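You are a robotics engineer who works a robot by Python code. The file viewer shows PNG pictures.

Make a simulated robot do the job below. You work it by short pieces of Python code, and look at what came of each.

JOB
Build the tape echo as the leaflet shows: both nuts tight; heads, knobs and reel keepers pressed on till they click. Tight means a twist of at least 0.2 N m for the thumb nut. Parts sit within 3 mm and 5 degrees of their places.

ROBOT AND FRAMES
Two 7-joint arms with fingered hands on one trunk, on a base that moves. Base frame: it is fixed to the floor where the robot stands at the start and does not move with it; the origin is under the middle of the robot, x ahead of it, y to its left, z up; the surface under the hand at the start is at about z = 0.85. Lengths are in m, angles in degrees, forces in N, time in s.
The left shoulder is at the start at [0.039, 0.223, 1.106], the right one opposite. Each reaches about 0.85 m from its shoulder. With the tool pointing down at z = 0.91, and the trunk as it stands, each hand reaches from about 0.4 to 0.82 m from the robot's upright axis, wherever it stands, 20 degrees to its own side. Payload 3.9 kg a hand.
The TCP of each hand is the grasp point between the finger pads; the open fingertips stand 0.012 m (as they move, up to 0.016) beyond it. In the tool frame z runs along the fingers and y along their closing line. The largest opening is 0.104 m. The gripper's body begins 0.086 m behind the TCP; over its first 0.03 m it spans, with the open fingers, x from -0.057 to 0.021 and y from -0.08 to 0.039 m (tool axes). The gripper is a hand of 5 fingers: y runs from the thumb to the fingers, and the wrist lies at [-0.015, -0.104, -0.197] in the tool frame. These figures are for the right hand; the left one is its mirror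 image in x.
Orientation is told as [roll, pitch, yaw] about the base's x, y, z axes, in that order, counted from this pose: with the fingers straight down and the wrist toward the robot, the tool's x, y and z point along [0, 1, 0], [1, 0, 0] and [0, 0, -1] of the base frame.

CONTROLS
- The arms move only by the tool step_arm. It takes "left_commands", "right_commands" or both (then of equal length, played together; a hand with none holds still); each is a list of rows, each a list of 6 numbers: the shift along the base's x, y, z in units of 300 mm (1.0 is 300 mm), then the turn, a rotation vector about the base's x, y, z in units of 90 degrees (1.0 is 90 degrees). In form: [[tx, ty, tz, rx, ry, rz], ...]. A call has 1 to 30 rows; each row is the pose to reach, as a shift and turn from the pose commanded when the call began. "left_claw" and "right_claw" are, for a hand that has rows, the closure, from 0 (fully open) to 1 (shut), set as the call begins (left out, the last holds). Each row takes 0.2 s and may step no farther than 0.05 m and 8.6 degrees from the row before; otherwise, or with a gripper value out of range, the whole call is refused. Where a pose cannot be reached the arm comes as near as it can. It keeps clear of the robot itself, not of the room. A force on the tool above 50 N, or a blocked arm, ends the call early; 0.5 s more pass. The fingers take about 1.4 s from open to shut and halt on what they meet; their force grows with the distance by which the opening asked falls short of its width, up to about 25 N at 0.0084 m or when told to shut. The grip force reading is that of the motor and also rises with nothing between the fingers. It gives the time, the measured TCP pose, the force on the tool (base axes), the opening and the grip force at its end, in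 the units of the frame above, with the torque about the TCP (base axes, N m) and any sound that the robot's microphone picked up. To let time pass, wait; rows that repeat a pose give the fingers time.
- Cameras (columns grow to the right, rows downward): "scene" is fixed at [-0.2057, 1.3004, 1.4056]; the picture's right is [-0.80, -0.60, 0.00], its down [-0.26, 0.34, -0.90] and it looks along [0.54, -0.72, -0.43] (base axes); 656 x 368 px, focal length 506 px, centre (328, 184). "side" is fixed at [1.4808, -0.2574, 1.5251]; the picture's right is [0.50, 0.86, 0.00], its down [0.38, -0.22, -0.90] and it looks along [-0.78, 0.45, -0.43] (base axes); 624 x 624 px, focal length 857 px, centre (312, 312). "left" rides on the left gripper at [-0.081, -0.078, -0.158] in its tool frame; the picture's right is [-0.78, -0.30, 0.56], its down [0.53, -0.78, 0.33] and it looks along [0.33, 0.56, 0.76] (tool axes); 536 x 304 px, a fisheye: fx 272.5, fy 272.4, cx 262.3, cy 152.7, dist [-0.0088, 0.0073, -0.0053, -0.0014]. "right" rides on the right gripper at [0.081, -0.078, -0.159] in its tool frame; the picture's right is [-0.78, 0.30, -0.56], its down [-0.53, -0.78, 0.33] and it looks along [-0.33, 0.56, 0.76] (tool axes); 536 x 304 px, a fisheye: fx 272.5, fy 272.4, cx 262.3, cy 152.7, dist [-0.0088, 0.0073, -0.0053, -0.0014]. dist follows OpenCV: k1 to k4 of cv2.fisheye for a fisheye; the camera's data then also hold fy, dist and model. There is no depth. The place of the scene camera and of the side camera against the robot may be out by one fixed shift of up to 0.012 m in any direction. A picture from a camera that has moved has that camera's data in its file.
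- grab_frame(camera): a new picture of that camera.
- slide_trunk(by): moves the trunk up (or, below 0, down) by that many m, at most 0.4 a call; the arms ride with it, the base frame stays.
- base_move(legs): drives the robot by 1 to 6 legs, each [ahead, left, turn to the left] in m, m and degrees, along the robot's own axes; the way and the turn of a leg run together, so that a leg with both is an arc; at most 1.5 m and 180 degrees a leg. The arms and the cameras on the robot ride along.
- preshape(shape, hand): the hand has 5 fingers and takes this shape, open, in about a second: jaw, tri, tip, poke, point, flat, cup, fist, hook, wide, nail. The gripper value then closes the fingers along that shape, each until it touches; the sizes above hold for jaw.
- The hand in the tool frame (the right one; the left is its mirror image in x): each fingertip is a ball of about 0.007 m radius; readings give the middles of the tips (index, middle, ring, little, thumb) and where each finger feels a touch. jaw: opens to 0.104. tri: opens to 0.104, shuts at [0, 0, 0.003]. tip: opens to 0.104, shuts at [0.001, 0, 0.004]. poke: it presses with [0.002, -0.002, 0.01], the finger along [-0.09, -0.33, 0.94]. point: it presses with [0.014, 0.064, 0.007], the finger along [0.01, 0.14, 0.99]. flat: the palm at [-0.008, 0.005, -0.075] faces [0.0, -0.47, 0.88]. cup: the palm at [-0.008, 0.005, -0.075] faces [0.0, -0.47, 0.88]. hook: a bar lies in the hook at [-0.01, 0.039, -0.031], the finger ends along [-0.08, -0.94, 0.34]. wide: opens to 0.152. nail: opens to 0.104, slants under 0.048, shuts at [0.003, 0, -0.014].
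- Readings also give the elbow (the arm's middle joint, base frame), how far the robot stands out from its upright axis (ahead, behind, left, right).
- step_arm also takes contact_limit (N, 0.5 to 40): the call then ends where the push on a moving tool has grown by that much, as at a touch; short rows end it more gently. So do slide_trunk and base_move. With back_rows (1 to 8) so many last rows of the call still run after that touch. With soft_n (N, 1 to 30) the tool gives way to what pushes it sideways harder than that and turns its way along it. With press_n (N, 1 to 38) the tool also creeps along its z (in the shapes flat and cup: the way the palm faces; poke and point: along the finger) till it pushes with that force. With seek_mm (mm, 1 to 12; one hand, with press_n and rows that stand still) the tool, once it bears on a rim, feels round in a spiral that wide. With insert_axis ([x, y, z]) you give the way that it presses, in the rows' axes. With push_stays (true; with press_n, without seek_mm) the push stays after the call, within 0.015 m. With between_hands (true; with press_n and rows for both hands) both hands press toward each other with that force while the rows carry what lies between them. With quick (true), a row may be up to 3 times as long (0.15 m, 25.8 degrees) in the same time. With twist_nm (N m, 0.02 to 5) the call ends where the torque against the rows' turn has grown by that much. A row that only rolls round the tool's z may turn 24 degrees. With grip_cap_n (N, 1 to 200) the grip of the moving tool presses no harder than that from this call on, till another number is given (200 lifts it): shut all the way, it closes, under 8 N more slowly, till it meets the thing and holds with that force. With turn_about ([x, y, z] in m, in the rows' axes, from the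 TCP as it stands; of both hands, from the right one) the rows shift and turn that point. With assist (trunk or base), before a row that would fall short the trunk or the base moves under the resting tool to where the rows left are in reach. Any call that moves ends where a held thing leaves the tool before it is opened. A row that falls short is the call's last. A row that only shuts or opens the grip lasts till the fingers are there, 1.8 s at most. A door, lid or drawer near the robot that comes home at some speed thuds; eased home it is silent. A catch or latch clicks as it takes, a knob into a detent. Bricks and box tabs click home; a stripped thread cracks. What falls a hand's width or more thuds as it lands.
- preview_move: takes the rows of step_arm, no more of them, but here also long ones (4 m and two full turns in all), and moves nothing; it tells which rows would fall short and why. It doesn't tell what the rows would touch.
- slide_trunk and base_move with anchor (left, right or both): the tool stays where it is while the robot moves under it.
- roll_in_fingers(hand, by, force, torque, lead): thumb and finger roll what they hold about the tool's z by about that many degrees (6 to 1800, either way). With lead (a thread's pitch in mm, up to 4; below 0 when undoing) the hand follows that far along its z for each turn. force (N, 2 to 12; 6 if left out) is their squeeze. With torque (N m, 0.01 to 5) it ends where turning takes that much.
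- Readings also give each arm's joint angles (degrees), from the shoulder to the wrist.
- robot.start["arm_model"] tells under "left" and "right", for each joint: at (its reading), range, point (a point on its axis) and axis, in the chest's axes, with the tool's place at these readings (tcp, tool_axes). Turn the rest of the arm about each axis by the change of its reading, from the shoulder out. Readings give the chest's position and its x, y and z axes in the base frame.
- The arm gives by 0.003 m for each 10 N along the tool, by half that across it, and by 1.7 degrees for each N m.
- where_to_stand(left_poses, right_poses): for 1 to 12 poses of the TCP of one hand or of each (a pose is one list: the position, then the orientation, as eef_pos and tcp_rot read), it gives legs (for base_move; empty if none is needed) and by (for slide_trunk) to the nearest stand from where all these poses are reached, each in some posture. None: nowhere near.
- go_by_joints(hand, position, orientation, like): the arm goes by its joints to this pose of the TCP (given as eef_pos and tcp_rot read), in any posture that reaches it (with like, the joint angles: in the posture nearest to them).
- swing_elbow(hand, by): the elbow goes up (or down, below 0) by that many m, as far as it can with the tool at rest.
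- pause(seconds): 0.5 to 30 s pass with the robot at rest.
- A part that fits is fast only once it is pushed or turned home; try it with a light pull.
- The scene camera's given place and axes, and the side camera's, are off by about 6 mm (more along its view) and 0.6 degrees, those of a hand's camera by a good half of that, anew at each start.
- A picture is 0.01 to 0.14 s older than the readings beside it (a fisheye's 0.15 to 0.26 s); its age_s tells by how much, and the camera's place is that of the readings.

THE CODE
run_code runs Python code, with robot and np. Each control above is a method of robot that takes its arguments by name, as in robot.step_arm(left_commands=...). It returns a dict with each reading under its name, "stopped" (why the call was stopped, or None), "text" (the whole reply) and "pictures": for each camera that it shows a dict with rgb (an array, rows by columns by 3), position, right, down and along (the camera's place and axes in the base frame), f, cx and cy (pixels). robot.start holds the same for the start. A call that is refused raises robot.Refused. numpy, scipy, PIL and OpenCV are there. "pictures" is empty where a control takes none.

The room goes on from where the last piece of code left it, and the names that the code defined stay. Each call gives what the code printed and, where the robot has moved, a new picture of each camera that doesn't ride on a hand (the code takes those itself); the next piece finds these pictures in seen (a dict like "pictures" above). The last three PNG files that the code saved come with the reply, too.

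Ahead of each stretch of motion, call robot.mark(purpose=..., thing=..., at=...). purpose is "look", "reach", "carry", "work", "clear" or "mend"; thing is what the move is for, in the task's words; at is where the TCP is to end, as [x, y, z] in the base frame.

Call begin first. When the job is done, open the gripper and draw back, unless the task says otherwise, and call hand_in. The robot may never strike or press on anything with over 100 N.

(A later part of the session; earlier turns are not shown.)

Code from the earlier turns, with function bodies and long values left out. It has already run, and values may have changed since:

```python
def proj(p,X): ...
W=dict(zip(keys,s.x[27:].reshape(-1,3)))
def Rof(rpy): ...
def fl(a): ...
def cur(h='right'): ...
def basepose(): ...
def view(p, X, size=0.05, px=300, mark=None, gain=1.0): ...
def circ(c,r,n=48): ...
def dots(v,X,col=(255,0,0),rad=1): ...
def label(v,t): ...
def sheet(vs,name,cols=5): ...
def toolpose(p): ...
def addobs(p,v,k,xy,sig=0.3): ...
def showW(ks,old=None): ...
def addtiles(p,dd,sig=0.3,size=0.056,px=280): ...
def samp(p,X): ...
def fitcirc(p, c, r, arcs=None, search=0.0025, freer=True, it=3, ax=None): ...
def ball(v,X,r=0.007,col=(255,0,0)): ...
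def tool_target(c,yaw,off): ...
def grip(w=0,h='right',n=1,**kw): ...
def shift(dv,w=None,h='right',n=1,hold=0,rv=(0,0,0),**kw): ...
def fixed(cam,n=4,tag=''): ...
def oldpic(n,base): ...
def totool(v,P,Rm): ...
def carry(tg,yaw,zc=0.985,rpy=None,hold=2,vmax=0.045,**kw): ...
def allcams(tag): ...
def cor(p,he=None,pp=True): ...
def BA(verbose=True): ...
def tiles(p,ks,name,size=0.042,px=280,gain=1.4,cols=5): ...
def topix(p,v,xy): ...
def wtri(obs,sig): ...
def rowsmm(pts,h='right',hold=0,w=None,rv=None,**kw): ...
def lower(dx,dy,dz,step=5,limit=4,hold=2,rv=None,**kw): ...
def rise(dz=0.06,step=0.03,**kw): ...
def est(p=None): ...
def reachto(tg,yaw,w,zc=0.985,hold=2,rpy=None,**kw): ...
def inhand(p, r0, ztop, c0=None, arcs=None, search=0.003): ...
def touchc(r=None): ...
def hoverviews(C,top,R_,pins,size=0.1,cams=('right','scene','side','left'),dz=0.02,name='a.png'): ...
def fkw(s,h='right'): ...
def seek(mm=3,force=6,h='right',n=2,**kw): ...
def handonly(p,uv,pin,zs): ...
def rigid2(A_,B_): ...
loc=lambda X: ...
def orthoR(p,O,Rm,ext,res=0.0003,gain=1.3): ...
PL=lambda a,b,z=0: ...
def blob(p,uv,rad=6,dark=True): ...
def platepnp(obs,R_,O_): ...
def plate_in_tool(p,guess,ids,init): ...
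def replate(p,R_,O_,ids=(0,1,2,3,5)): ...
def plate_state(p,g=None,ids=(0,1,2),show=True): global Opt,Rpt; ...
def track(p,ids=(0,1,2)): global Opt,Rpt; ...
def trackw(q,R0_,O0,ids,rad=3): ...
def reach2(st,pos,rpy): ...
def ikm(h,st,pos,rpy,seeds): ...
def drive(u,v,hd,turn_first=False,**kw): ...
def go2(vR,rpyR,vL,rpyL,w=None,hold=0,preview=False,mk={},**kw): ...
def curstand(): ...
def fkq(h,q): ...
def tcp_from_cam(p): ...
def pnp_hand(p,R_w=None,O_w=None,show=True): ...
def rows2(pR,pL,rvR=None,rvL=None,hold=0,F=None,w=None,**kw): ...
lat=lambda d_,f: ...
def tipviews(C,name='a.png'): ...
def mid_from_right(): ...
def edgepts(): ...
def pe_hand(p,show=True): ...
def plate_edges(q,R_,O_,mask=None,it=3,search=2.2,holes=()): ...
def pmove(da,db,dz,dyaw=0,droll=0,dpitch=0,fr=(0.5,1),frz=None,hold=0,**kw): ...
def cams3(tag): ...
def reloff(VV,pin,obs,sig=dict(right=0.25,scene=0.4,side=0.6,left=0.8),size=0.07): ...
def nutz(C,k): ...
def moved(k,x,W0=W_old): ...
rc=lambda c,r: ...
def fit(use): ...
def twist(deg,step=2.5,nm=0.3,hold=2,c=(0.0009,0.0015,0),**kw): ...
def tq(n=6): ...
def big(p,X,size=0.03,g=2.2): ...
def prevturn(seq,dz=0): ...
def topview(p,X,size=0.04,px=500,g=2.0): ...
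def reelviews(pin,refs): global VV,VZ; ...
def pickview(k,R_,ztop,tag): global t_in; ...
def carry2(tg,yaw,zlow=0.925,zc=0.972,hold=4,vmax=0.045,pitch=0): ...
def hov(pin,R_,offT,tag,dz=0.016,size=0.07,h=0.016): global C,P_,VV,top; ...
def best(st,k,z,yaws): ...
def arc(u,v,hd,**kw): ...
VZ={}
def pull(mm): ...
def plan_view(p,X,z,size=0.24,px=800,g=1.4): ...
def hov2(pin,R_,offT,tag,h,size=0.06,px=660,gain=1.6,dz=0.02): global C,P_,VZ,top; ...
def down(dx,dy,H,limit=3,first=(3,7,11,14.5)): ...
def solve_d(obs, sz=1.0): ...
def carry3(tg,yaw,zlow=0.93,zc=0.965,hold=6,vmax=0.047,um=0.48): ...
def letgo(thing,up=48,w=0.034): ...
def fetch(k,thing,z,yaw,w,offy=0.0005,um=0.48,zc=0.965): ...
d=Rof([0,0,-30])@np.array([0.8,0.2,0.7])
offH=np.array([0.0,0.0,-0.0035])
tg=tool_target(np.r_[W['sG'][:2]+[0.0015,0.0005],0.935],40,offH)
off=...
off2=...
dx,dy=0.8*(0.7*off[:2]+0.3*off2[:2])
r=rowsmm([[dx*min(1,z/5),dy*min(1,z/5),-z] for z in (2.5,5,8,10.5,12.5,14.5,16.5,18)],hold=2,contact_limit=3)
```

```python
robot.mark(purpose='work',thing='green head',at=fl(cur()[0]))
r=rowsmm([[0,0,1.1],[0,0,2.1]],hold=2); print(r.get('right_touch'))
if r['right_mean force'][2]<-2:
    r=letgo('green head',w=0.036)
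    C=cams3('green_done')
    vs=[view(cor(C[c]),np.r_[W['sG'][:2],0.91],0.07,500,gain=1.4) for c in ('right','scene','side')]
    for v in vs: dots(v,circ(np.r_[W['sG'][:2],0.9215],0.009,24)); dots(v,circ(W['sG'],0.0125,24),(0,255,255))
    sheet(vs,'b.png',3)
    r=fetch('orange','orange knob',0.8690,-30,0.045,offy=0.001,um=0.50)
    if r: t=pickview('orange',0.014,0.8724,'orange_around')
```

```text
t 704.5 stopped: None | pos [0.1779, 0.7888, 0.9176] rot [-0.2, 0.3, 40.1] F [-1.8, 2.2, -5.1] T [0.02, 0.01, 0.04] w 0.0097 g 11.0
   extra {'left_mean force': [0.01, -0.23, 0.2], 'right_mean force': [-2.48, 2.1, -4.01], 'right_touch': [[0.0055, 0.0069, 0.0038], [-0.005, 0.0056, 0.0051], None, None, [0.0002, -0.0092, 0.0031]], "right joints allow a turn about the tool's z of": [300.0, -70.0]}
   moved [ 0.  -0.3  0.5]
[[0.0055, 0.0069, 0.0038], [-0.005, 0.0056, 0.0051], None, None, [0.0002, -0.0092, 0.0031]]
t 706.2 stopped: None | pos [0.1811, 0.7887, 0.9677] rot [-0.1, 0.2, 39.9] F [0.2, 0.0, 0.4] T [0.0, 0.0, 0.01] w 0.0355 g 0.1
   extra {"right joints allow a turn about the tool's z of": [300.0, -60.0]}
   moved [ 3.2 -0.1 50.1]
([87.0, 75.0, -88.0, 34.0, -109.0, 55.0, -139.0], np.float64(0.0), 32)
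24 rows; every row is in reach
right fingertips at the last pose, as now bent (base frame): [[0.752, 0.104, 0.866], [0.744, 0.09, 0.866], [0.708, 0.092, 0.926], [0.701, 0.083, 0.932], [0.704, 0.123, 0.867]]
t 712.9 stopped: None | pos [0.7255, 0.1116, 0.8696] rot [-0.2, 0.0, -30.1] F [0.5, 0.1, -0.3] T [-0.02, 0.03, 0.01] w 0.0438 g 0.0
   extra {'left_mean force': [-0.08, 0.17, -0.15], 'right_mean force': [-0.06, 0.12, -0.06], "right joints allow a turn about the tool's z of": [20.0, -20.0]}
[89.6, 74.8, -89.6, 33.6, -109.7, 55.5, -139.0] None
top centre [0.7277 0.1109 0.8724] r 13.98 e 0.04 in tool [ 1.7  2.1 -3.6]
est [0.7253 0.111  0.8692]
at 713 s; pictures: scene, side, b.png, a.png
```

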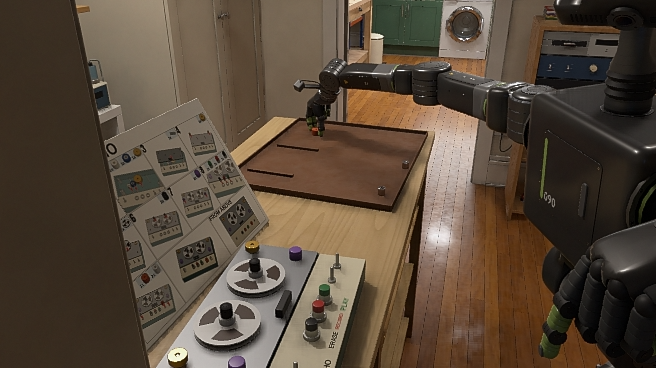

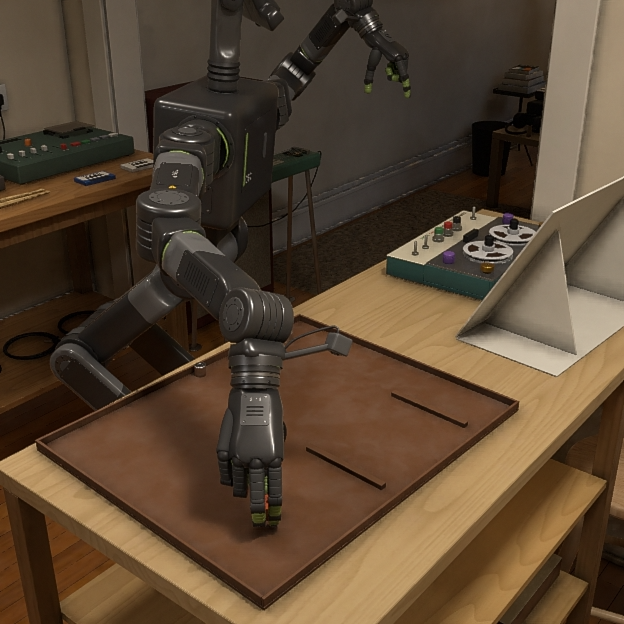

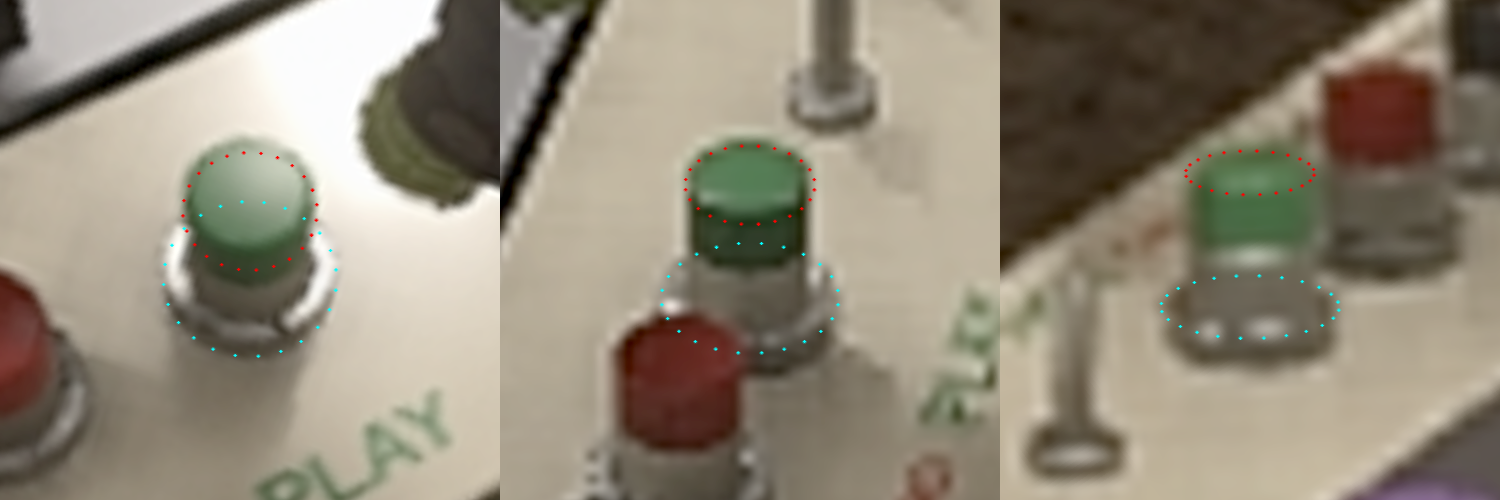

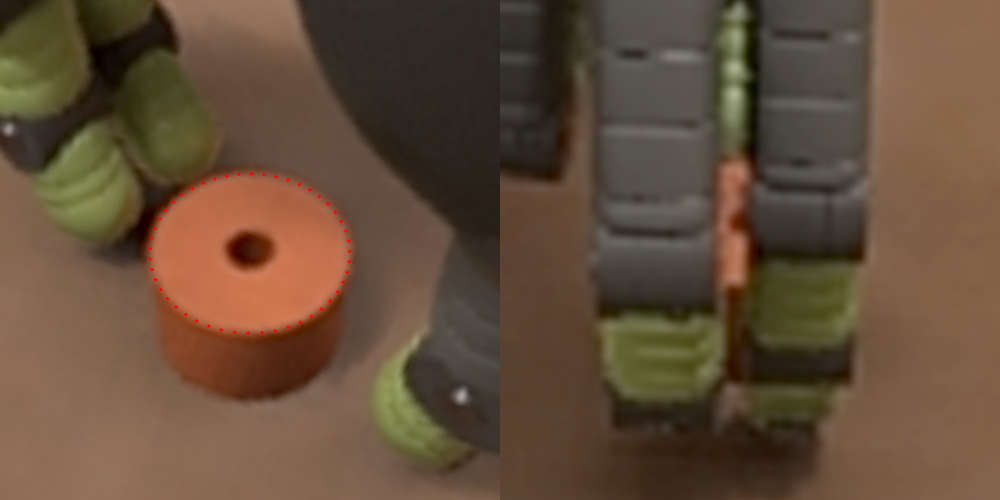

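```python
d=Rof([0,0,-30])@np.array([1.1,0.9,0.0])
r=rowsmm([d],hold=6,w=0,grip_cap_n=12); print(r['right_fingertips'],r.get('right_touch'),touchc(r))
t=pickview('orange',0.014,0.8724,'orange_grip')
```

```text
t 714.8 stopped: None | pos [0.7275, 0.1108, 0.8684] rot [-0.2, 0.0, -30.2] F [0.4, 0.0, -0.1] T [0.0, 0.0, -0.03] w 0.0186 g 12.0
   extra {'left_mean force': [-0.17, 0.09, -0.09], 'right_mean force': [0.19, -0.18, 0.1], 'right_touch': [[0.0081, 0.0098, 0.0046], [-0.0068, 0.0096, 0.004], None, None, [0.001, -0.0156, 0.0029]], "right joints allow a turn about the tool's z of": [20.0, -20.0]}
   moved [ 2.  -0.8 -1.2]
[[0.0094, 0.015, 0.004], [-0.0082, 0.0141, 0.004], [-0.0243, -0.0065, -0.0619], [-0.0353, -0.0086, -0.0678], [-0.0006, -0.0203, 0.0037]] [[0.0081, 0.0098, 0.0046], [-0.0068, 0.0096, 0.004], None, None, [0.001, -0.0156, 0.0029]] [ 0.8 -1.9 13.7  3.8]
top centre [0.7257 0.1115 0.8724] r 13.99 e 0.05 in tool [ 0.4 -1.1 -5.2]
est [0.7269 0.1107 0.8678]
at 715 s; pictures: scene, side, a.png
```

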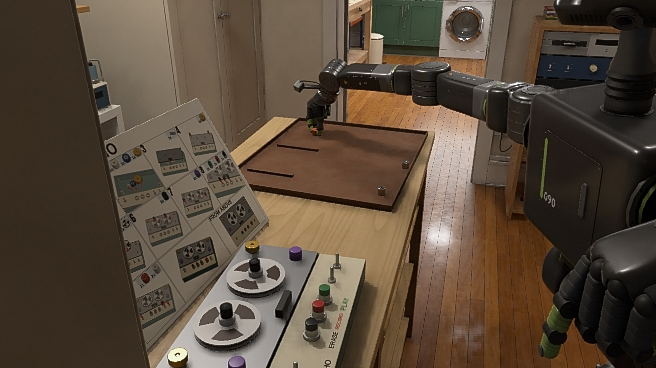

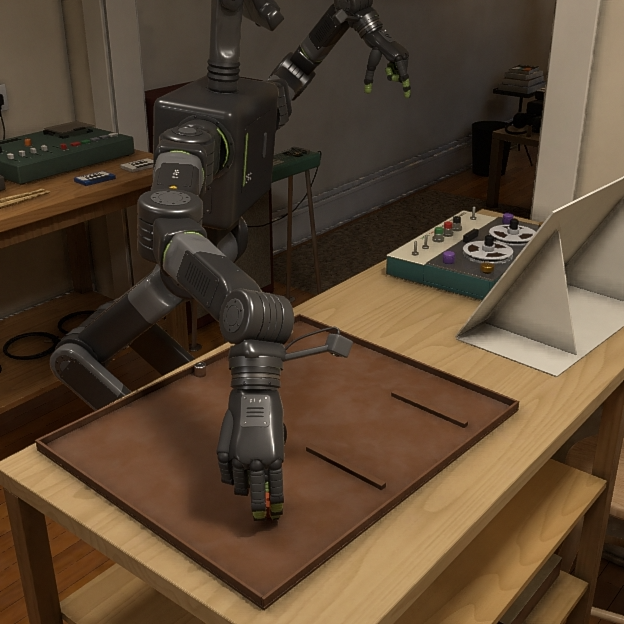

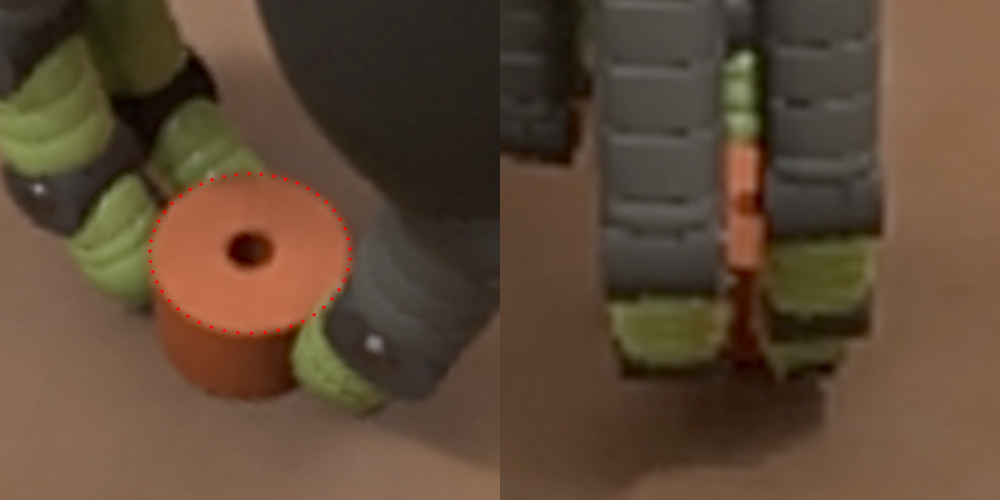

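```python
offO=np.array([0.0005,-0.0013,-0.005])
tg=tool_target(np.r_[W['kO'][:2]+[0.002,0.0003],0.952],36,offO)
robot.mark(purpose='carry',thing='orange knob',at=fl(np.r_[tg[:2],0.913]))
r=carry3(tg,36,um=0.50,zc=0.968)
hov2('kO',0.0142,offO,'orange_hover',0.0184,dz=0.022,size=0.07)
for v in VZ.values(): dots(v,W['kOc'],(0,255,255),1.5)
sheet(list(VZ.values()),'a.png',3)
for v in VZ.values(): print(np.round(proj(v,W['kOc'])))
```

```text
22 rows
t 721.4 stopped: None | pos [0.2018, 0.7399, 0.9474] rot [0.2, -0.1, 35.9] F [0.5, 0.5, -0.2] T [-0.03, 0.01, 0.02] w 0.0181 g 12.6
   extra {'left_mean force': [-0.04, -0.05, 0.15], 'right_mean force': [0.0, -0.08, -0.07], 'right_touch': [[0.0076, 0.0109, 0.0042], [-0.0064, 0.01, 0.0042], None, None, [0.0015, -0.0136, 0.003]], "right joints allow a turn about the tool's z of": [290.0, -70.0]}
[101.3, 23.3, -87.6, 115.5, -120.3, 97.6, -82.6] [[0.0076, 0.0109, 0.0042], [-0.0064, 0.01, 0.0042], None, None, [0.0015, -0.0136, 0.003]] [ 1.3 -0.5 13.1  3.8]
tcp [0.202  0.7402 0.9469] top [0.2007 0.7398 0.9519] pin-top [ -2.7   1.  -28.3]
right [-0.16 -0.99  0.  ] [ 0.54 -0.09 -0.84] [330. 205.] [324. 383.]
scene [-0.8 -0.6  0. ] [ 0.49 -0.66 -0.57] [329. 156.] [344. 391.]
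side [ 0.62  0.79 -0.  ] [-0.74  0.58 -0.35] [330. 134.] [321. 377.]
[325. 493.]
[344. 579.]
[321. 593.]
at 721 s; pictures: scene, side, a.png
```

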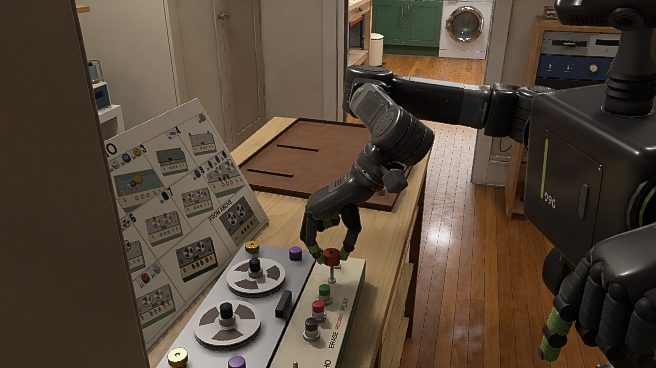

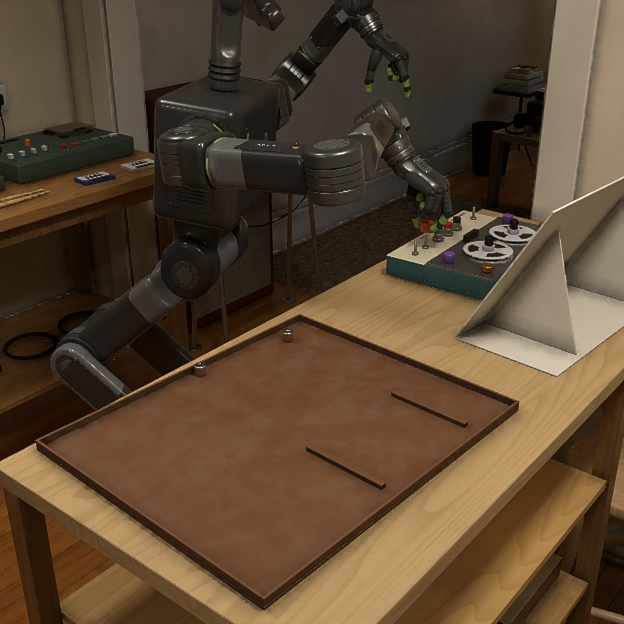

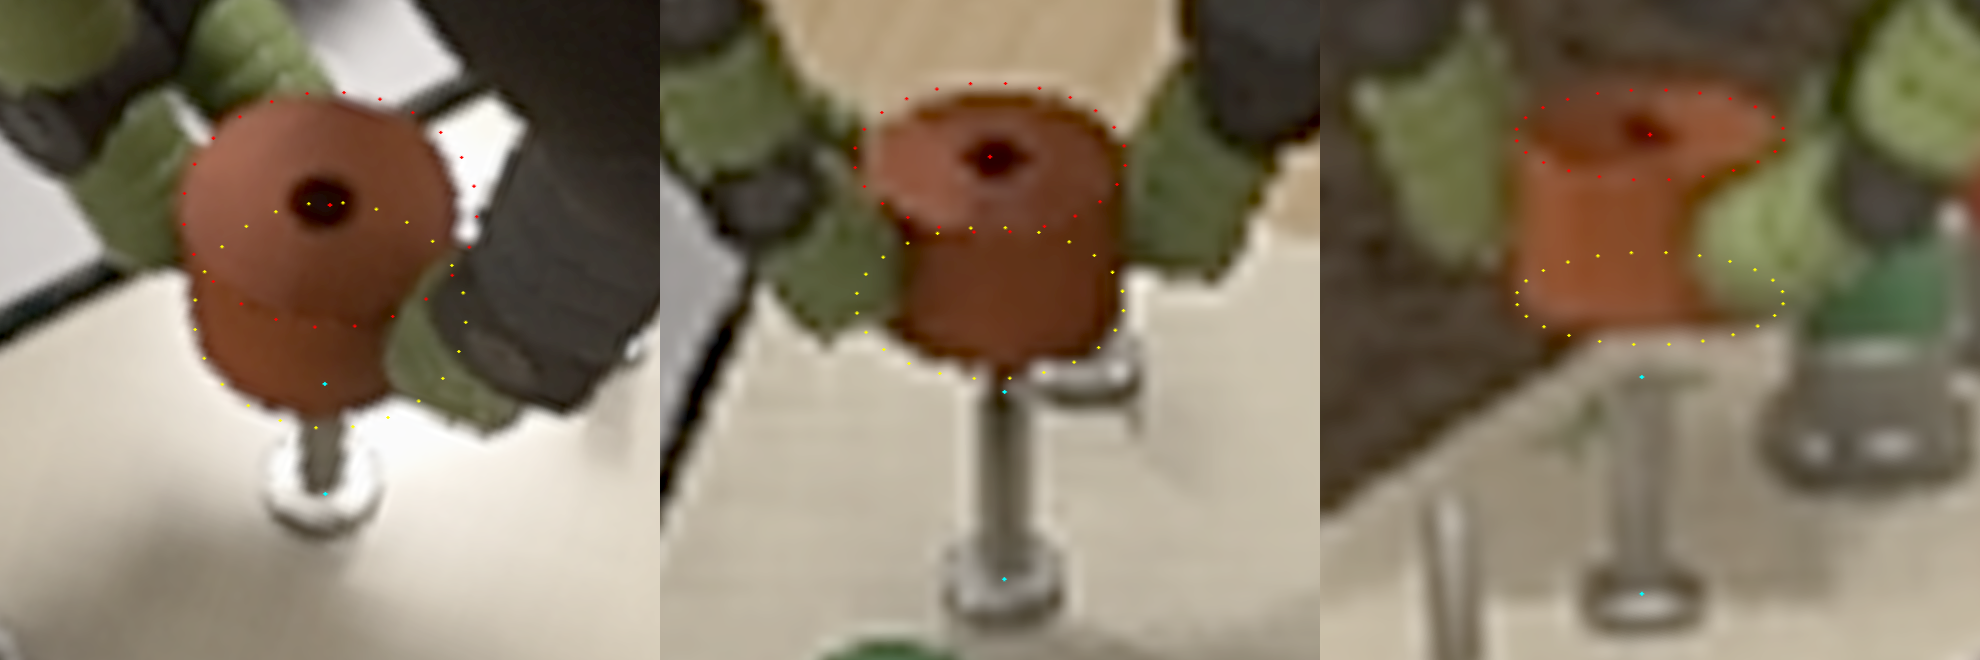

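```python
off=reloff(VZ,W['kOc'],{'right':((321,203),(322,479)),'scene':((336,158),(343,578)),'side':((326,131),(322,590))},size=0.064)
```

```text
part top [0.1993 0.7405 0.9519] res px [[1.03, -0.79], [-0.58, 4.27], [1.06, -5.47]] sd [0.33 0.22 0.38] offset [ -1.29   0.32 -53.12]
at 721 s; pictures: none, as the robot has not moved
```

```python
dx,dy=-0.9,0.2
r=rowsmm([[dx*min(1,z/5),dy*min(1,z/5),-z] for z in (3,6,8.5,11,14,18,22,26,29,32,34.3)],hold=2,contact_limit=3); print(r.get('right_touch'))
hov2('kO',0.0142,offO,'orange_low',0.0184,dz=0.012,size=0.07)
```

```text
t 724.2 stopped: None | pos [0.2008, 0.7411, 0.9155] rot [0.2, 0.0, 35.9] F [-0.1, 0.9, -0.1] T [0.04, 0.01, -0.01] w 0.018 g 12.0
   extra {'left_mean force': [0.27, 0.0, 0.33], 'right_mean force': [0.05, 0.02, 0.15], 'right_touch': [[0.0082, 0.0108, 0.0046], [-0.0068, 0.0098, 0.0042], None, None, [0.0024, -0.0144, 0.0031]], "right joints allow a turn about the tool's z of": [290.0, -70.0]}
   moved [ -1.    1.2 -31.9]
[[0.0082, 0.0108, 0.0046], [-0.0068, 0.0098, 0.0042], None, None, [0.0024, -0.0144, 0.0031]]
tcp [0.2006 0.7411 0.9143] top [0.1993 0.7407 0.9193] pin-top [-1.3  0.1  4.3]
right [-0.16 -0.99  0.  ] [ 0.57 -0.09 -0.82] [330. 261.] [331. 245.]
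scene [-0.8 -0.6  0. ] [ 0.48 -0.65 -0.59] [330. 237.] [339. 208.]
side [ 0.62  0.79 -0.  ] [-0.74  0.58 -0.36] [330. 224.] [322. 182.]
at 724 s; pictures: scene, side, a.png
```

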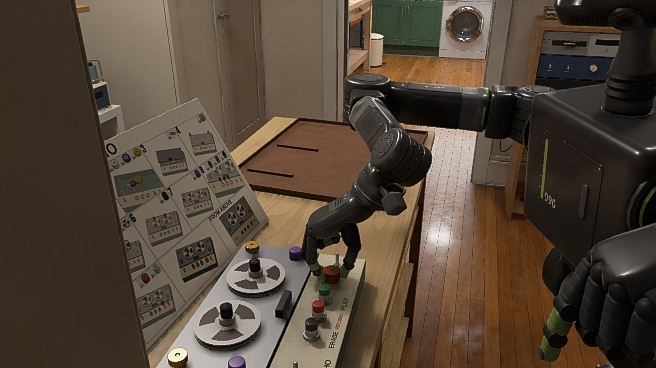

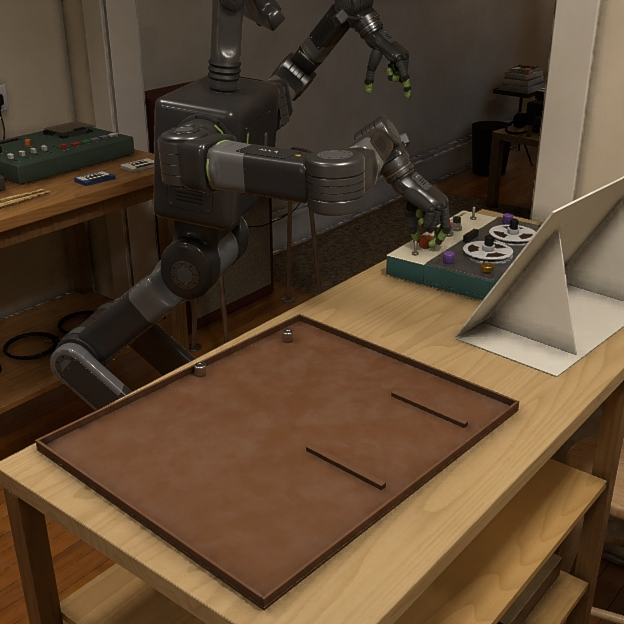

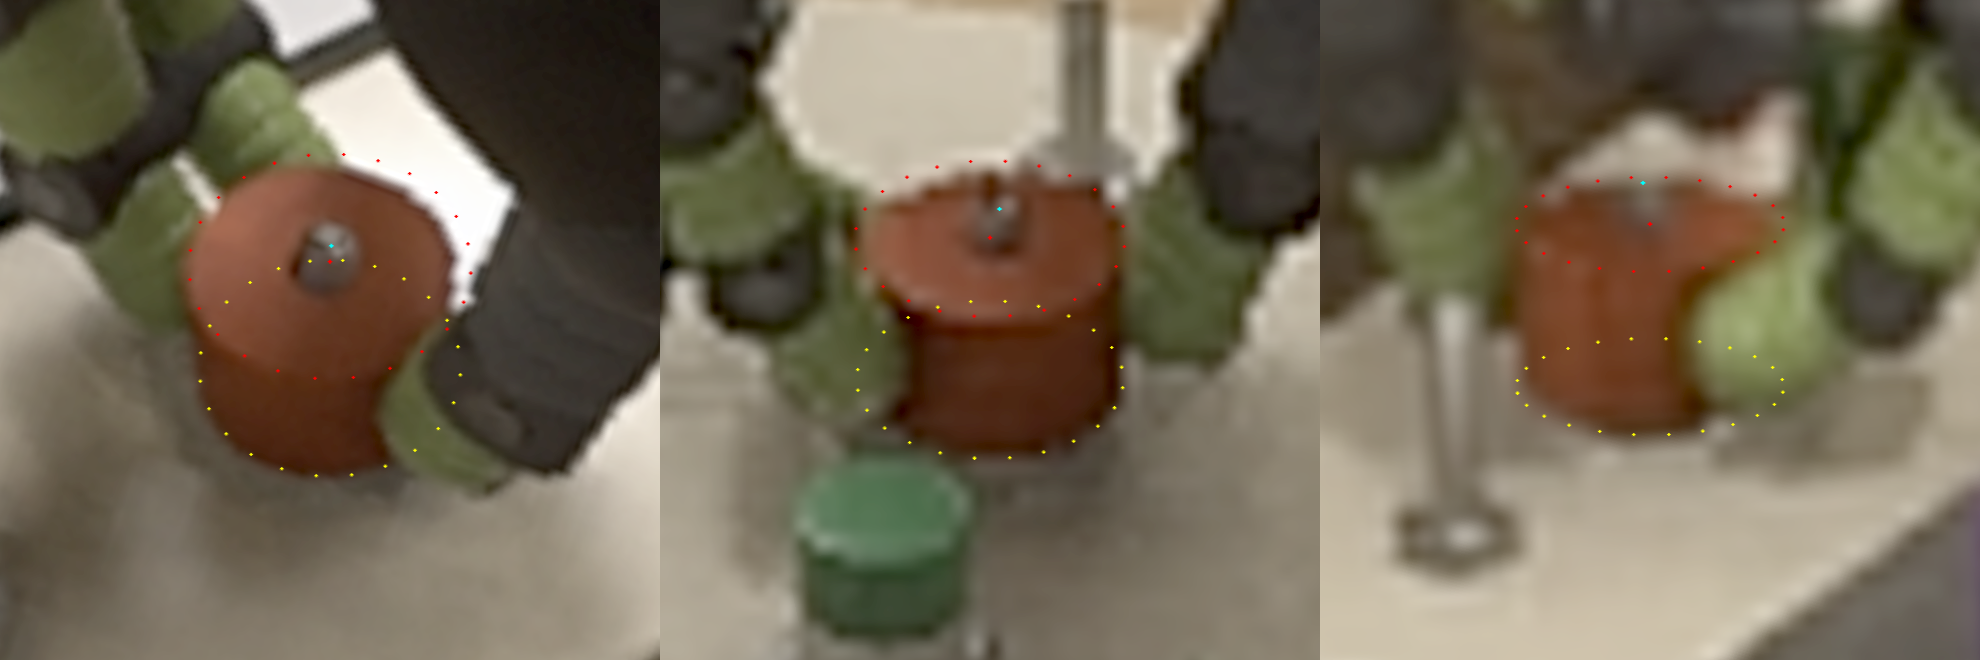

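```python
robot.mark(purpose='work',thing='orange knob',at=fl(cur()[0]-[0,0,0.002]))
r=rowsmm([[0,0,0]],hold=5,press_n=10); print(r.get('right_touch'))
if r.get('heard'):
    r=pull(0.72*r['right_ft_force'][2]+1.8)
hov2('kO',0.0142,offO,'orange_press',0.0184,dz=0.012,size=0.07)
```

```text
t 725.6 stopped: None | pos [0.2014, 0.741, 0.9133] rot [0.4, -0.4, 36.0] F [0.4, -1.6, 10.8] T [0.0, 0.0, -0.03] w 0.0184 g 12.6
   extra {'left_mean force': [0.1, -0.27, 0.15], 'right_mean force': [0.11, -1.15, 8.15], 'right_touch': [[0.0084, 0.0108, 0.0036], [-0.0059, 0.0094, 0.004], None, None, [0.0015, -0.0144, 0.0022]], "right joints allow a turn about the tool's z of": [290.0, -70.0]}
   moved [ 0.6 -0.1 -2.2]
[[0.0084, 0.0108, 0.0036], [-0.0059, 0.0094, 0.004], None, None, [0.0015, -0.0144, 0.0022]]
tcp [0.2012 0.7406 0.9123] top [0.1998 0.7402 0.9173] pin-top [-1.8  0.6  6.3]
right [-0.15 -0.99  0.  ] [ 0.57 -0.09 -0.82] [330. 261.] [327. 237.]
scene [-0.8 -0.6  0. ] [ 0.48 -0.65 -0.59] [329. 237.] [340. 197.]
side [ 0.62  0.79 -0.  ] [-0.73  0.58 -0.36] [329. 224.] [323. 162.]
at 726 s; pictures: scene, side, a.png
```

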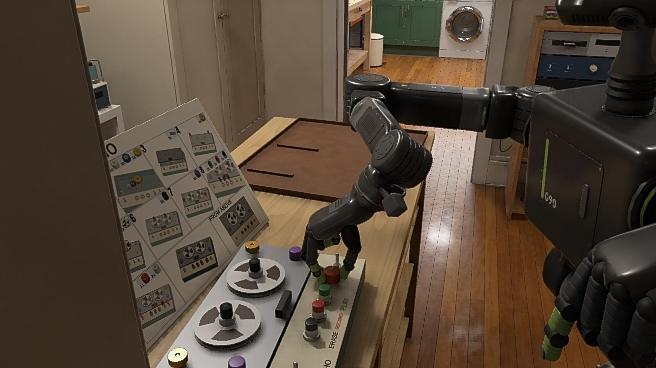

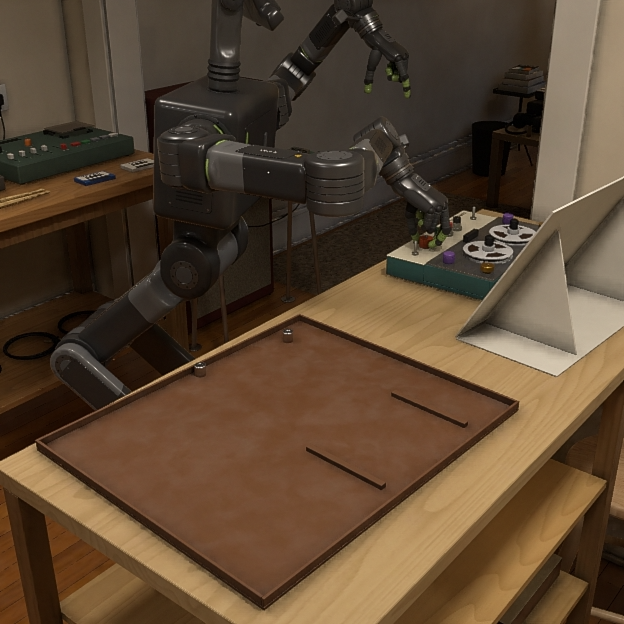

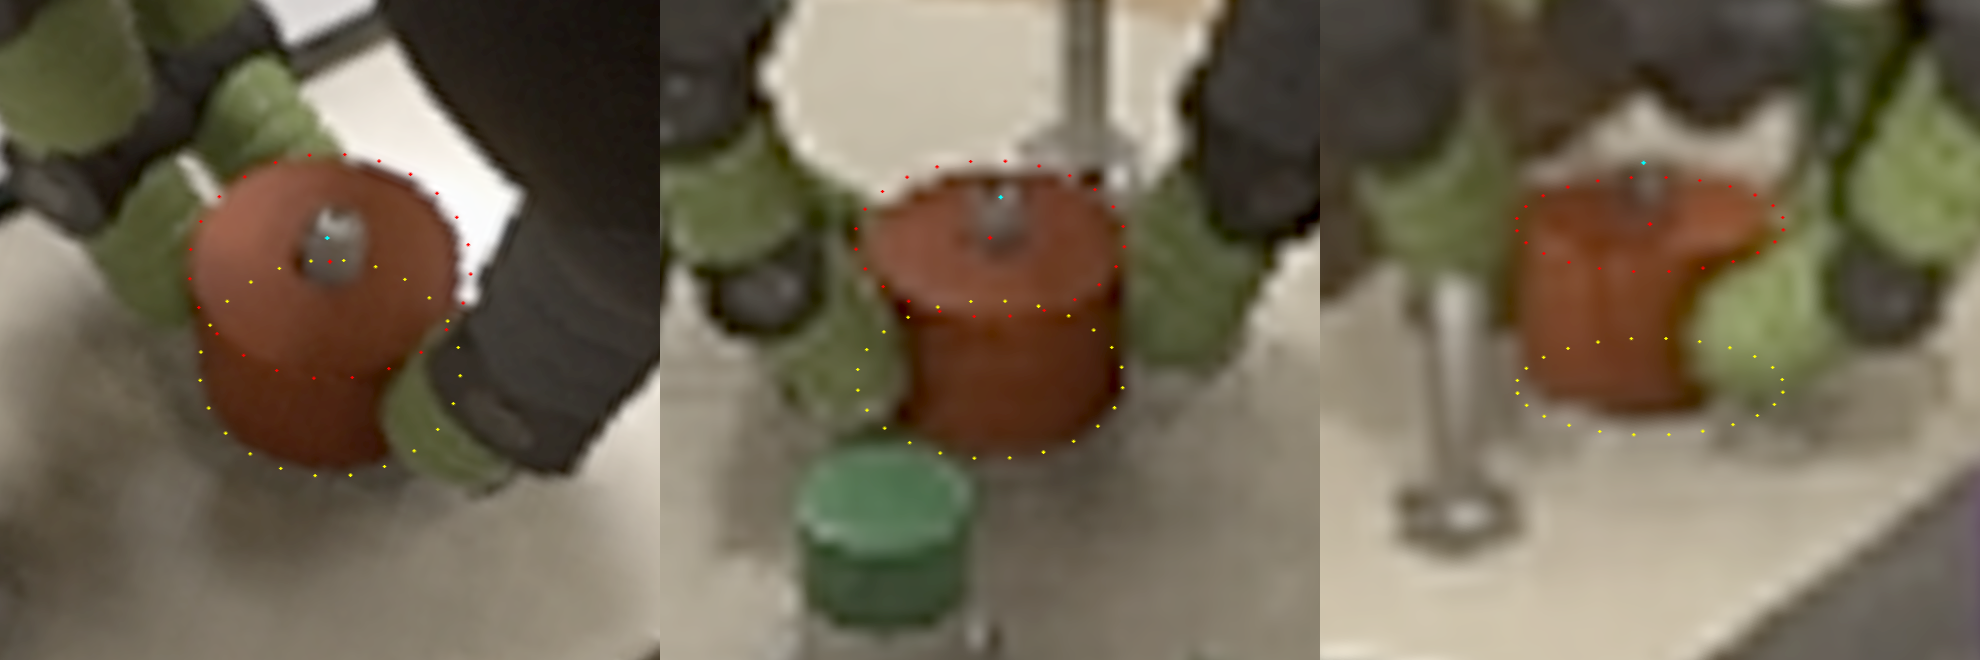

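```python
r=rowsmm([[0,-0.4,0]],hold=6,press_n=18,grip_cap_n=18); print(r.get('right_touch'))
hov2('kO',0.0142,offO,'orange_press2',0.0184,dz=0.012,size=0.07)
```

```text
t 727.2 stopped: None | pos [0.2017, 0.7423, 0.911] rot [0.5, -0.7, 36.0] F [0.7, -0.9, 17.5] T [0.0, 0.02, -0.05] w 0.0186 g 18.3
   extra {'left_mean force': [0.16, 0.15, -0.01], 'right_mean force': [0.85, -2.18, 16.26], 'right_touch': [[0.0077, 0.0104, 0.0046], [-0.0062, 0.0097, 0.0048], None, None, [0.0013, -0.0141, 0.0024]], "right joints allow a turn about the tool's z of": [290.0, -70.0]}
   moved [ 0.3  1.3 -2.3]
[[0.0077, 0.0104, 0.0046], [-0.0062, 0.0097, 0.0048], None, None, [0.0013, -0.0141, 0.0024]]
tcp [0.201  0.7409 0.9105] top [0.1996 0.7405 0.9155] pin-top [-1.6  0.3  8. ]
right [-0.13 -0.99  0.  ] [ 0.57 -0.08 -0.82] [330. 261.] [328. 224.]
scene [-0.8 -0.6  0. ] [ 0.48 -0.65 -0.59] [330. 237.] [340. 181.]
side [ 0.62  0.79 -0.  ] [-0.73  0.58 -0.36] [329. 224.] [323. 148.]
at 727 s; pictures: scene, side, a.png
```

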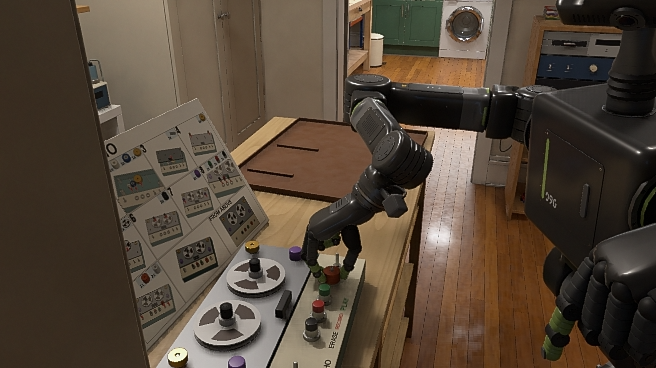

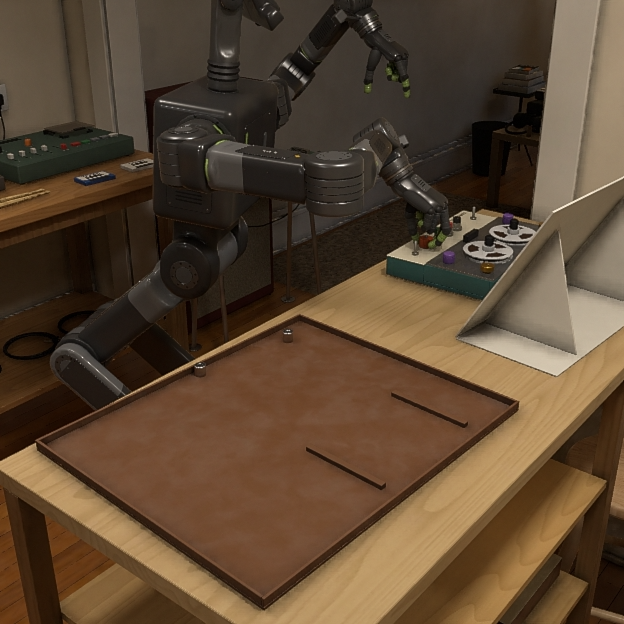

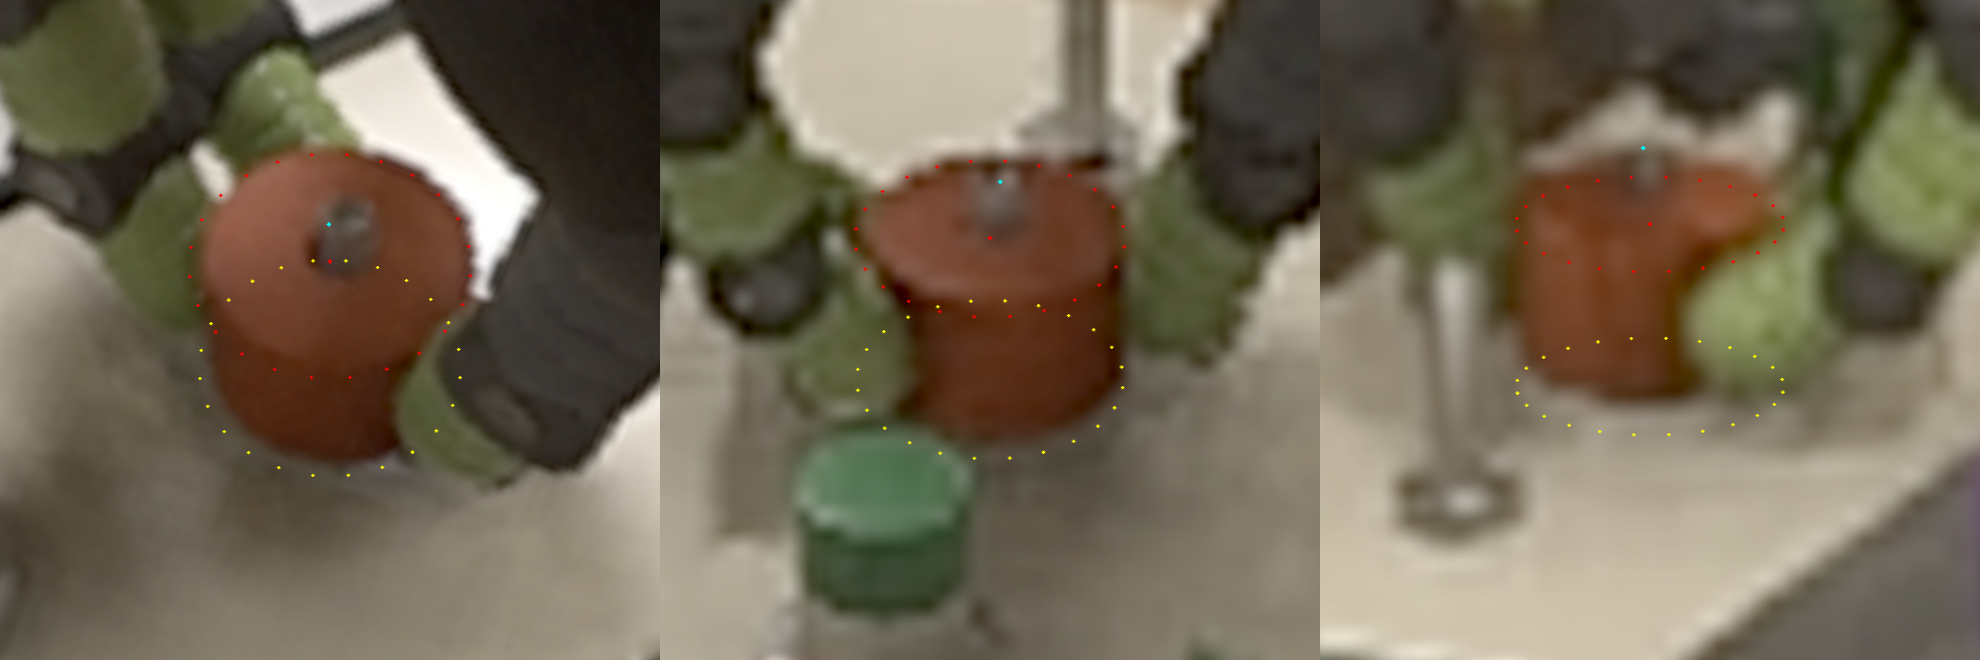

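```python
p=cur()[0]
robot.mark(purpose='clear',thing='orange roller',at=fl(p+[0,0,0.004]))
r=rowsmm([[0,0,4],[0,0,8],[0,0,10.5]],hold=2); print(r.get('right_touch'))
C=cams3('o_ease')
vs=[view(cor(C[k]),W['kOc']+np.array([0,0,0.012]),0.07,600,gain=1.6) for k in ('right','scene','side')]
sheet(vs,'a.png',3)
```

```text
t 728.3 stopped: None | pos [0.2005, 0.7413, 0.9129] rot [0.3, -0.1, 36.0] F [-0.3, -0.3, 3.0] T [-0.01, -0.04, -0.01] w 0.0171 g 17.7
   extra {'left_mean force': [0.12, -0.14, 0.19], 'right_mean force': [0.23, -0.47, 2.03], 'right_touch': [[0.0075, 0.0113, 0.0045], [-0.0067, 0.0103, 0.0039], None, None, [0.0012, -0.0142, 0.0018]], "right joints allow a turn about the tool's z of": [290.0, -70.0]}
   moved [-1.2 -1.   1.9]
[[0.0075, 0.0113, 0.0045], [-0.0067, 0.0103, 0.0039], None, None, [0.0012, -0.0142, 0.0018]]
at 728 s; pictures: scene, side, a.png
```

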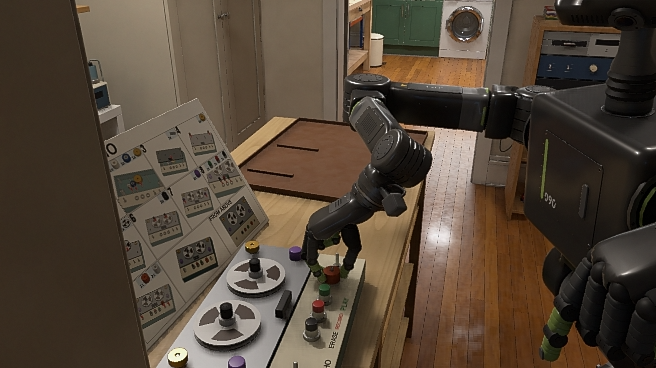

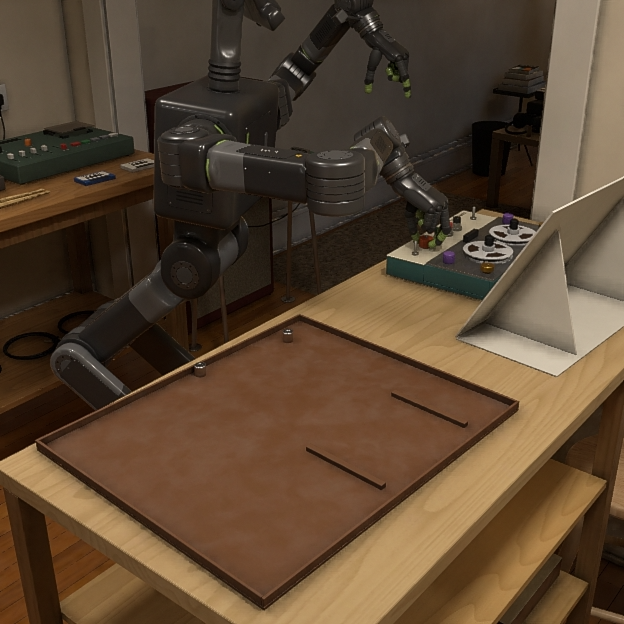

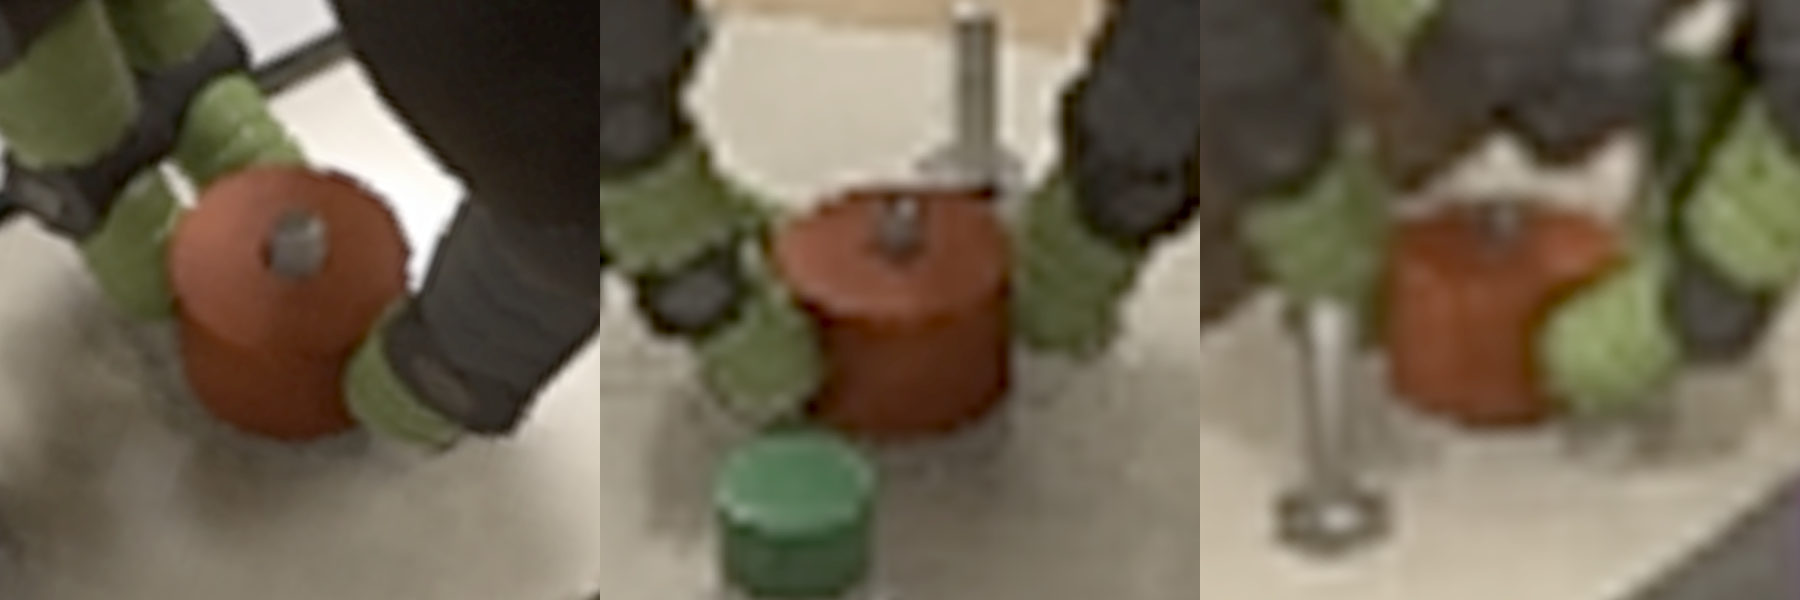

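```python
p=cur()[0]
robot.mark(purpose='clear',thing='orange roller',at=fl(p+[0,0,0.052]))
r=rowsmm([[0,0,0.5],[0,0,0.7],[0,0,3],[0,0,12],[0,0,32],[0,0,52]],w=0.042); print(r.get('right_touch'))
C=cams3('o_free')
vs=[]
for k in ('right','scene','side'):
    v=view(cor(C[k]),W['kOc']+np.array([0,0,0.012]),0.07,600,gain=1.6)
    dots(v,circ(W['kOc']+np.array([0,0,0.0184]),0.013,24)); dots(v,circ(W['kOc'],0.013,24),(255,255,0)); dots(v,[W['kO']],(0,255,255),1.5); vs.append(v)
sheet(vs,'a.png',3)
st=curstand(); print(st)
for k in ('knobA','knobB'):
    for yaw in (-30,-40,-50,-60,-70,-80,-90):
        print(k,yaw,reach2(st,np.r_[W[k][:2],0.869],[0,0,yaw]))
```

```text
t 731.0 stopped: None | pos [0.1992, 0.7413, 0.9641] rot [0.2, -0.1, 36.1] F [-0.3, -0.7, -0.3] T [-0.04, -0.02, -0.01] w 0.0411 g 0.1
   extra {"right joints allow a turn about the tool's z of": [290.0, -70.0]}
   moved [-1.3  0.  51.2]
None
(np.float64(0.013986072386778176), np.float64(0.4644247191732927), np.float64(44.2))
knobA -30 ([42.0, 88.0, -45.0, 142.0, -126.0, 109.0, -55.0], np.float64(13.8), 2)
knobA -40 ([87.0, 86.0, -92.0, 142.0, -122.0, 113.0, -42.0], np.float64(4.1), 2)
knobA -50 ([116.0, 82.0, -122.0, 140.0, -115.0, 113.0, -30.0], np.float64(0.0), 2)
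knobA -60 ([121.0, 78.0, -127.0, 137.0, -108.0, 113.0, -20.0], np.float64(0.0), 2)
knobA -70 ([122.0, 76.0, -128.0, 133.0, -101.0, 113.0, -11.0], np.float64(0.0), 2)
knobA -80 ([121.0, 75.0, -127.0, 129.0, -95.0, 113.0, -3.0], np.float64(0.0), 2)
knobA -90 ([120.0, 74.0, -126.0, 125.0, -89.0, 113.0, 4.0], np.float64(0.0), 2)
knobB -30 ([61.0, 129.0, -84.0, 139.0, -134.0, 64.0, -74.0], np.float64(0.0), 5)
knobB -40 ([56.0, 126.0, -79.0, 138.0, -130.0, 71.0, -64.0], np.float64(0.0), 6)
knobB -50 ([47.0, 124.0, -71.0, 137.0, -125.0, 74.0, -53.0], np.float64(0.0), 7)
knobB -60 ([42.0, 121.0, -66.0, 135.0, -119.0, 80.0, -45.0], np.float64(0.0), 9)
knobB -70 ([36.0, 120.0, -59.0, 132.0, -112.0, 83.0, -37.0], np.float64(0.0), 12)
knobB -80 ([32.0, 118.0, -55.0, 129.0, -106.0, 87.0, -30.0], np.float64(0.0), 15)
knobB -90 ([26.0, 117.0, -49.0, 125.0, -99.0, 88.0, -23.0], np.float64(0.0), 19)
at 731 s; pictures: scene, side, a.png
```

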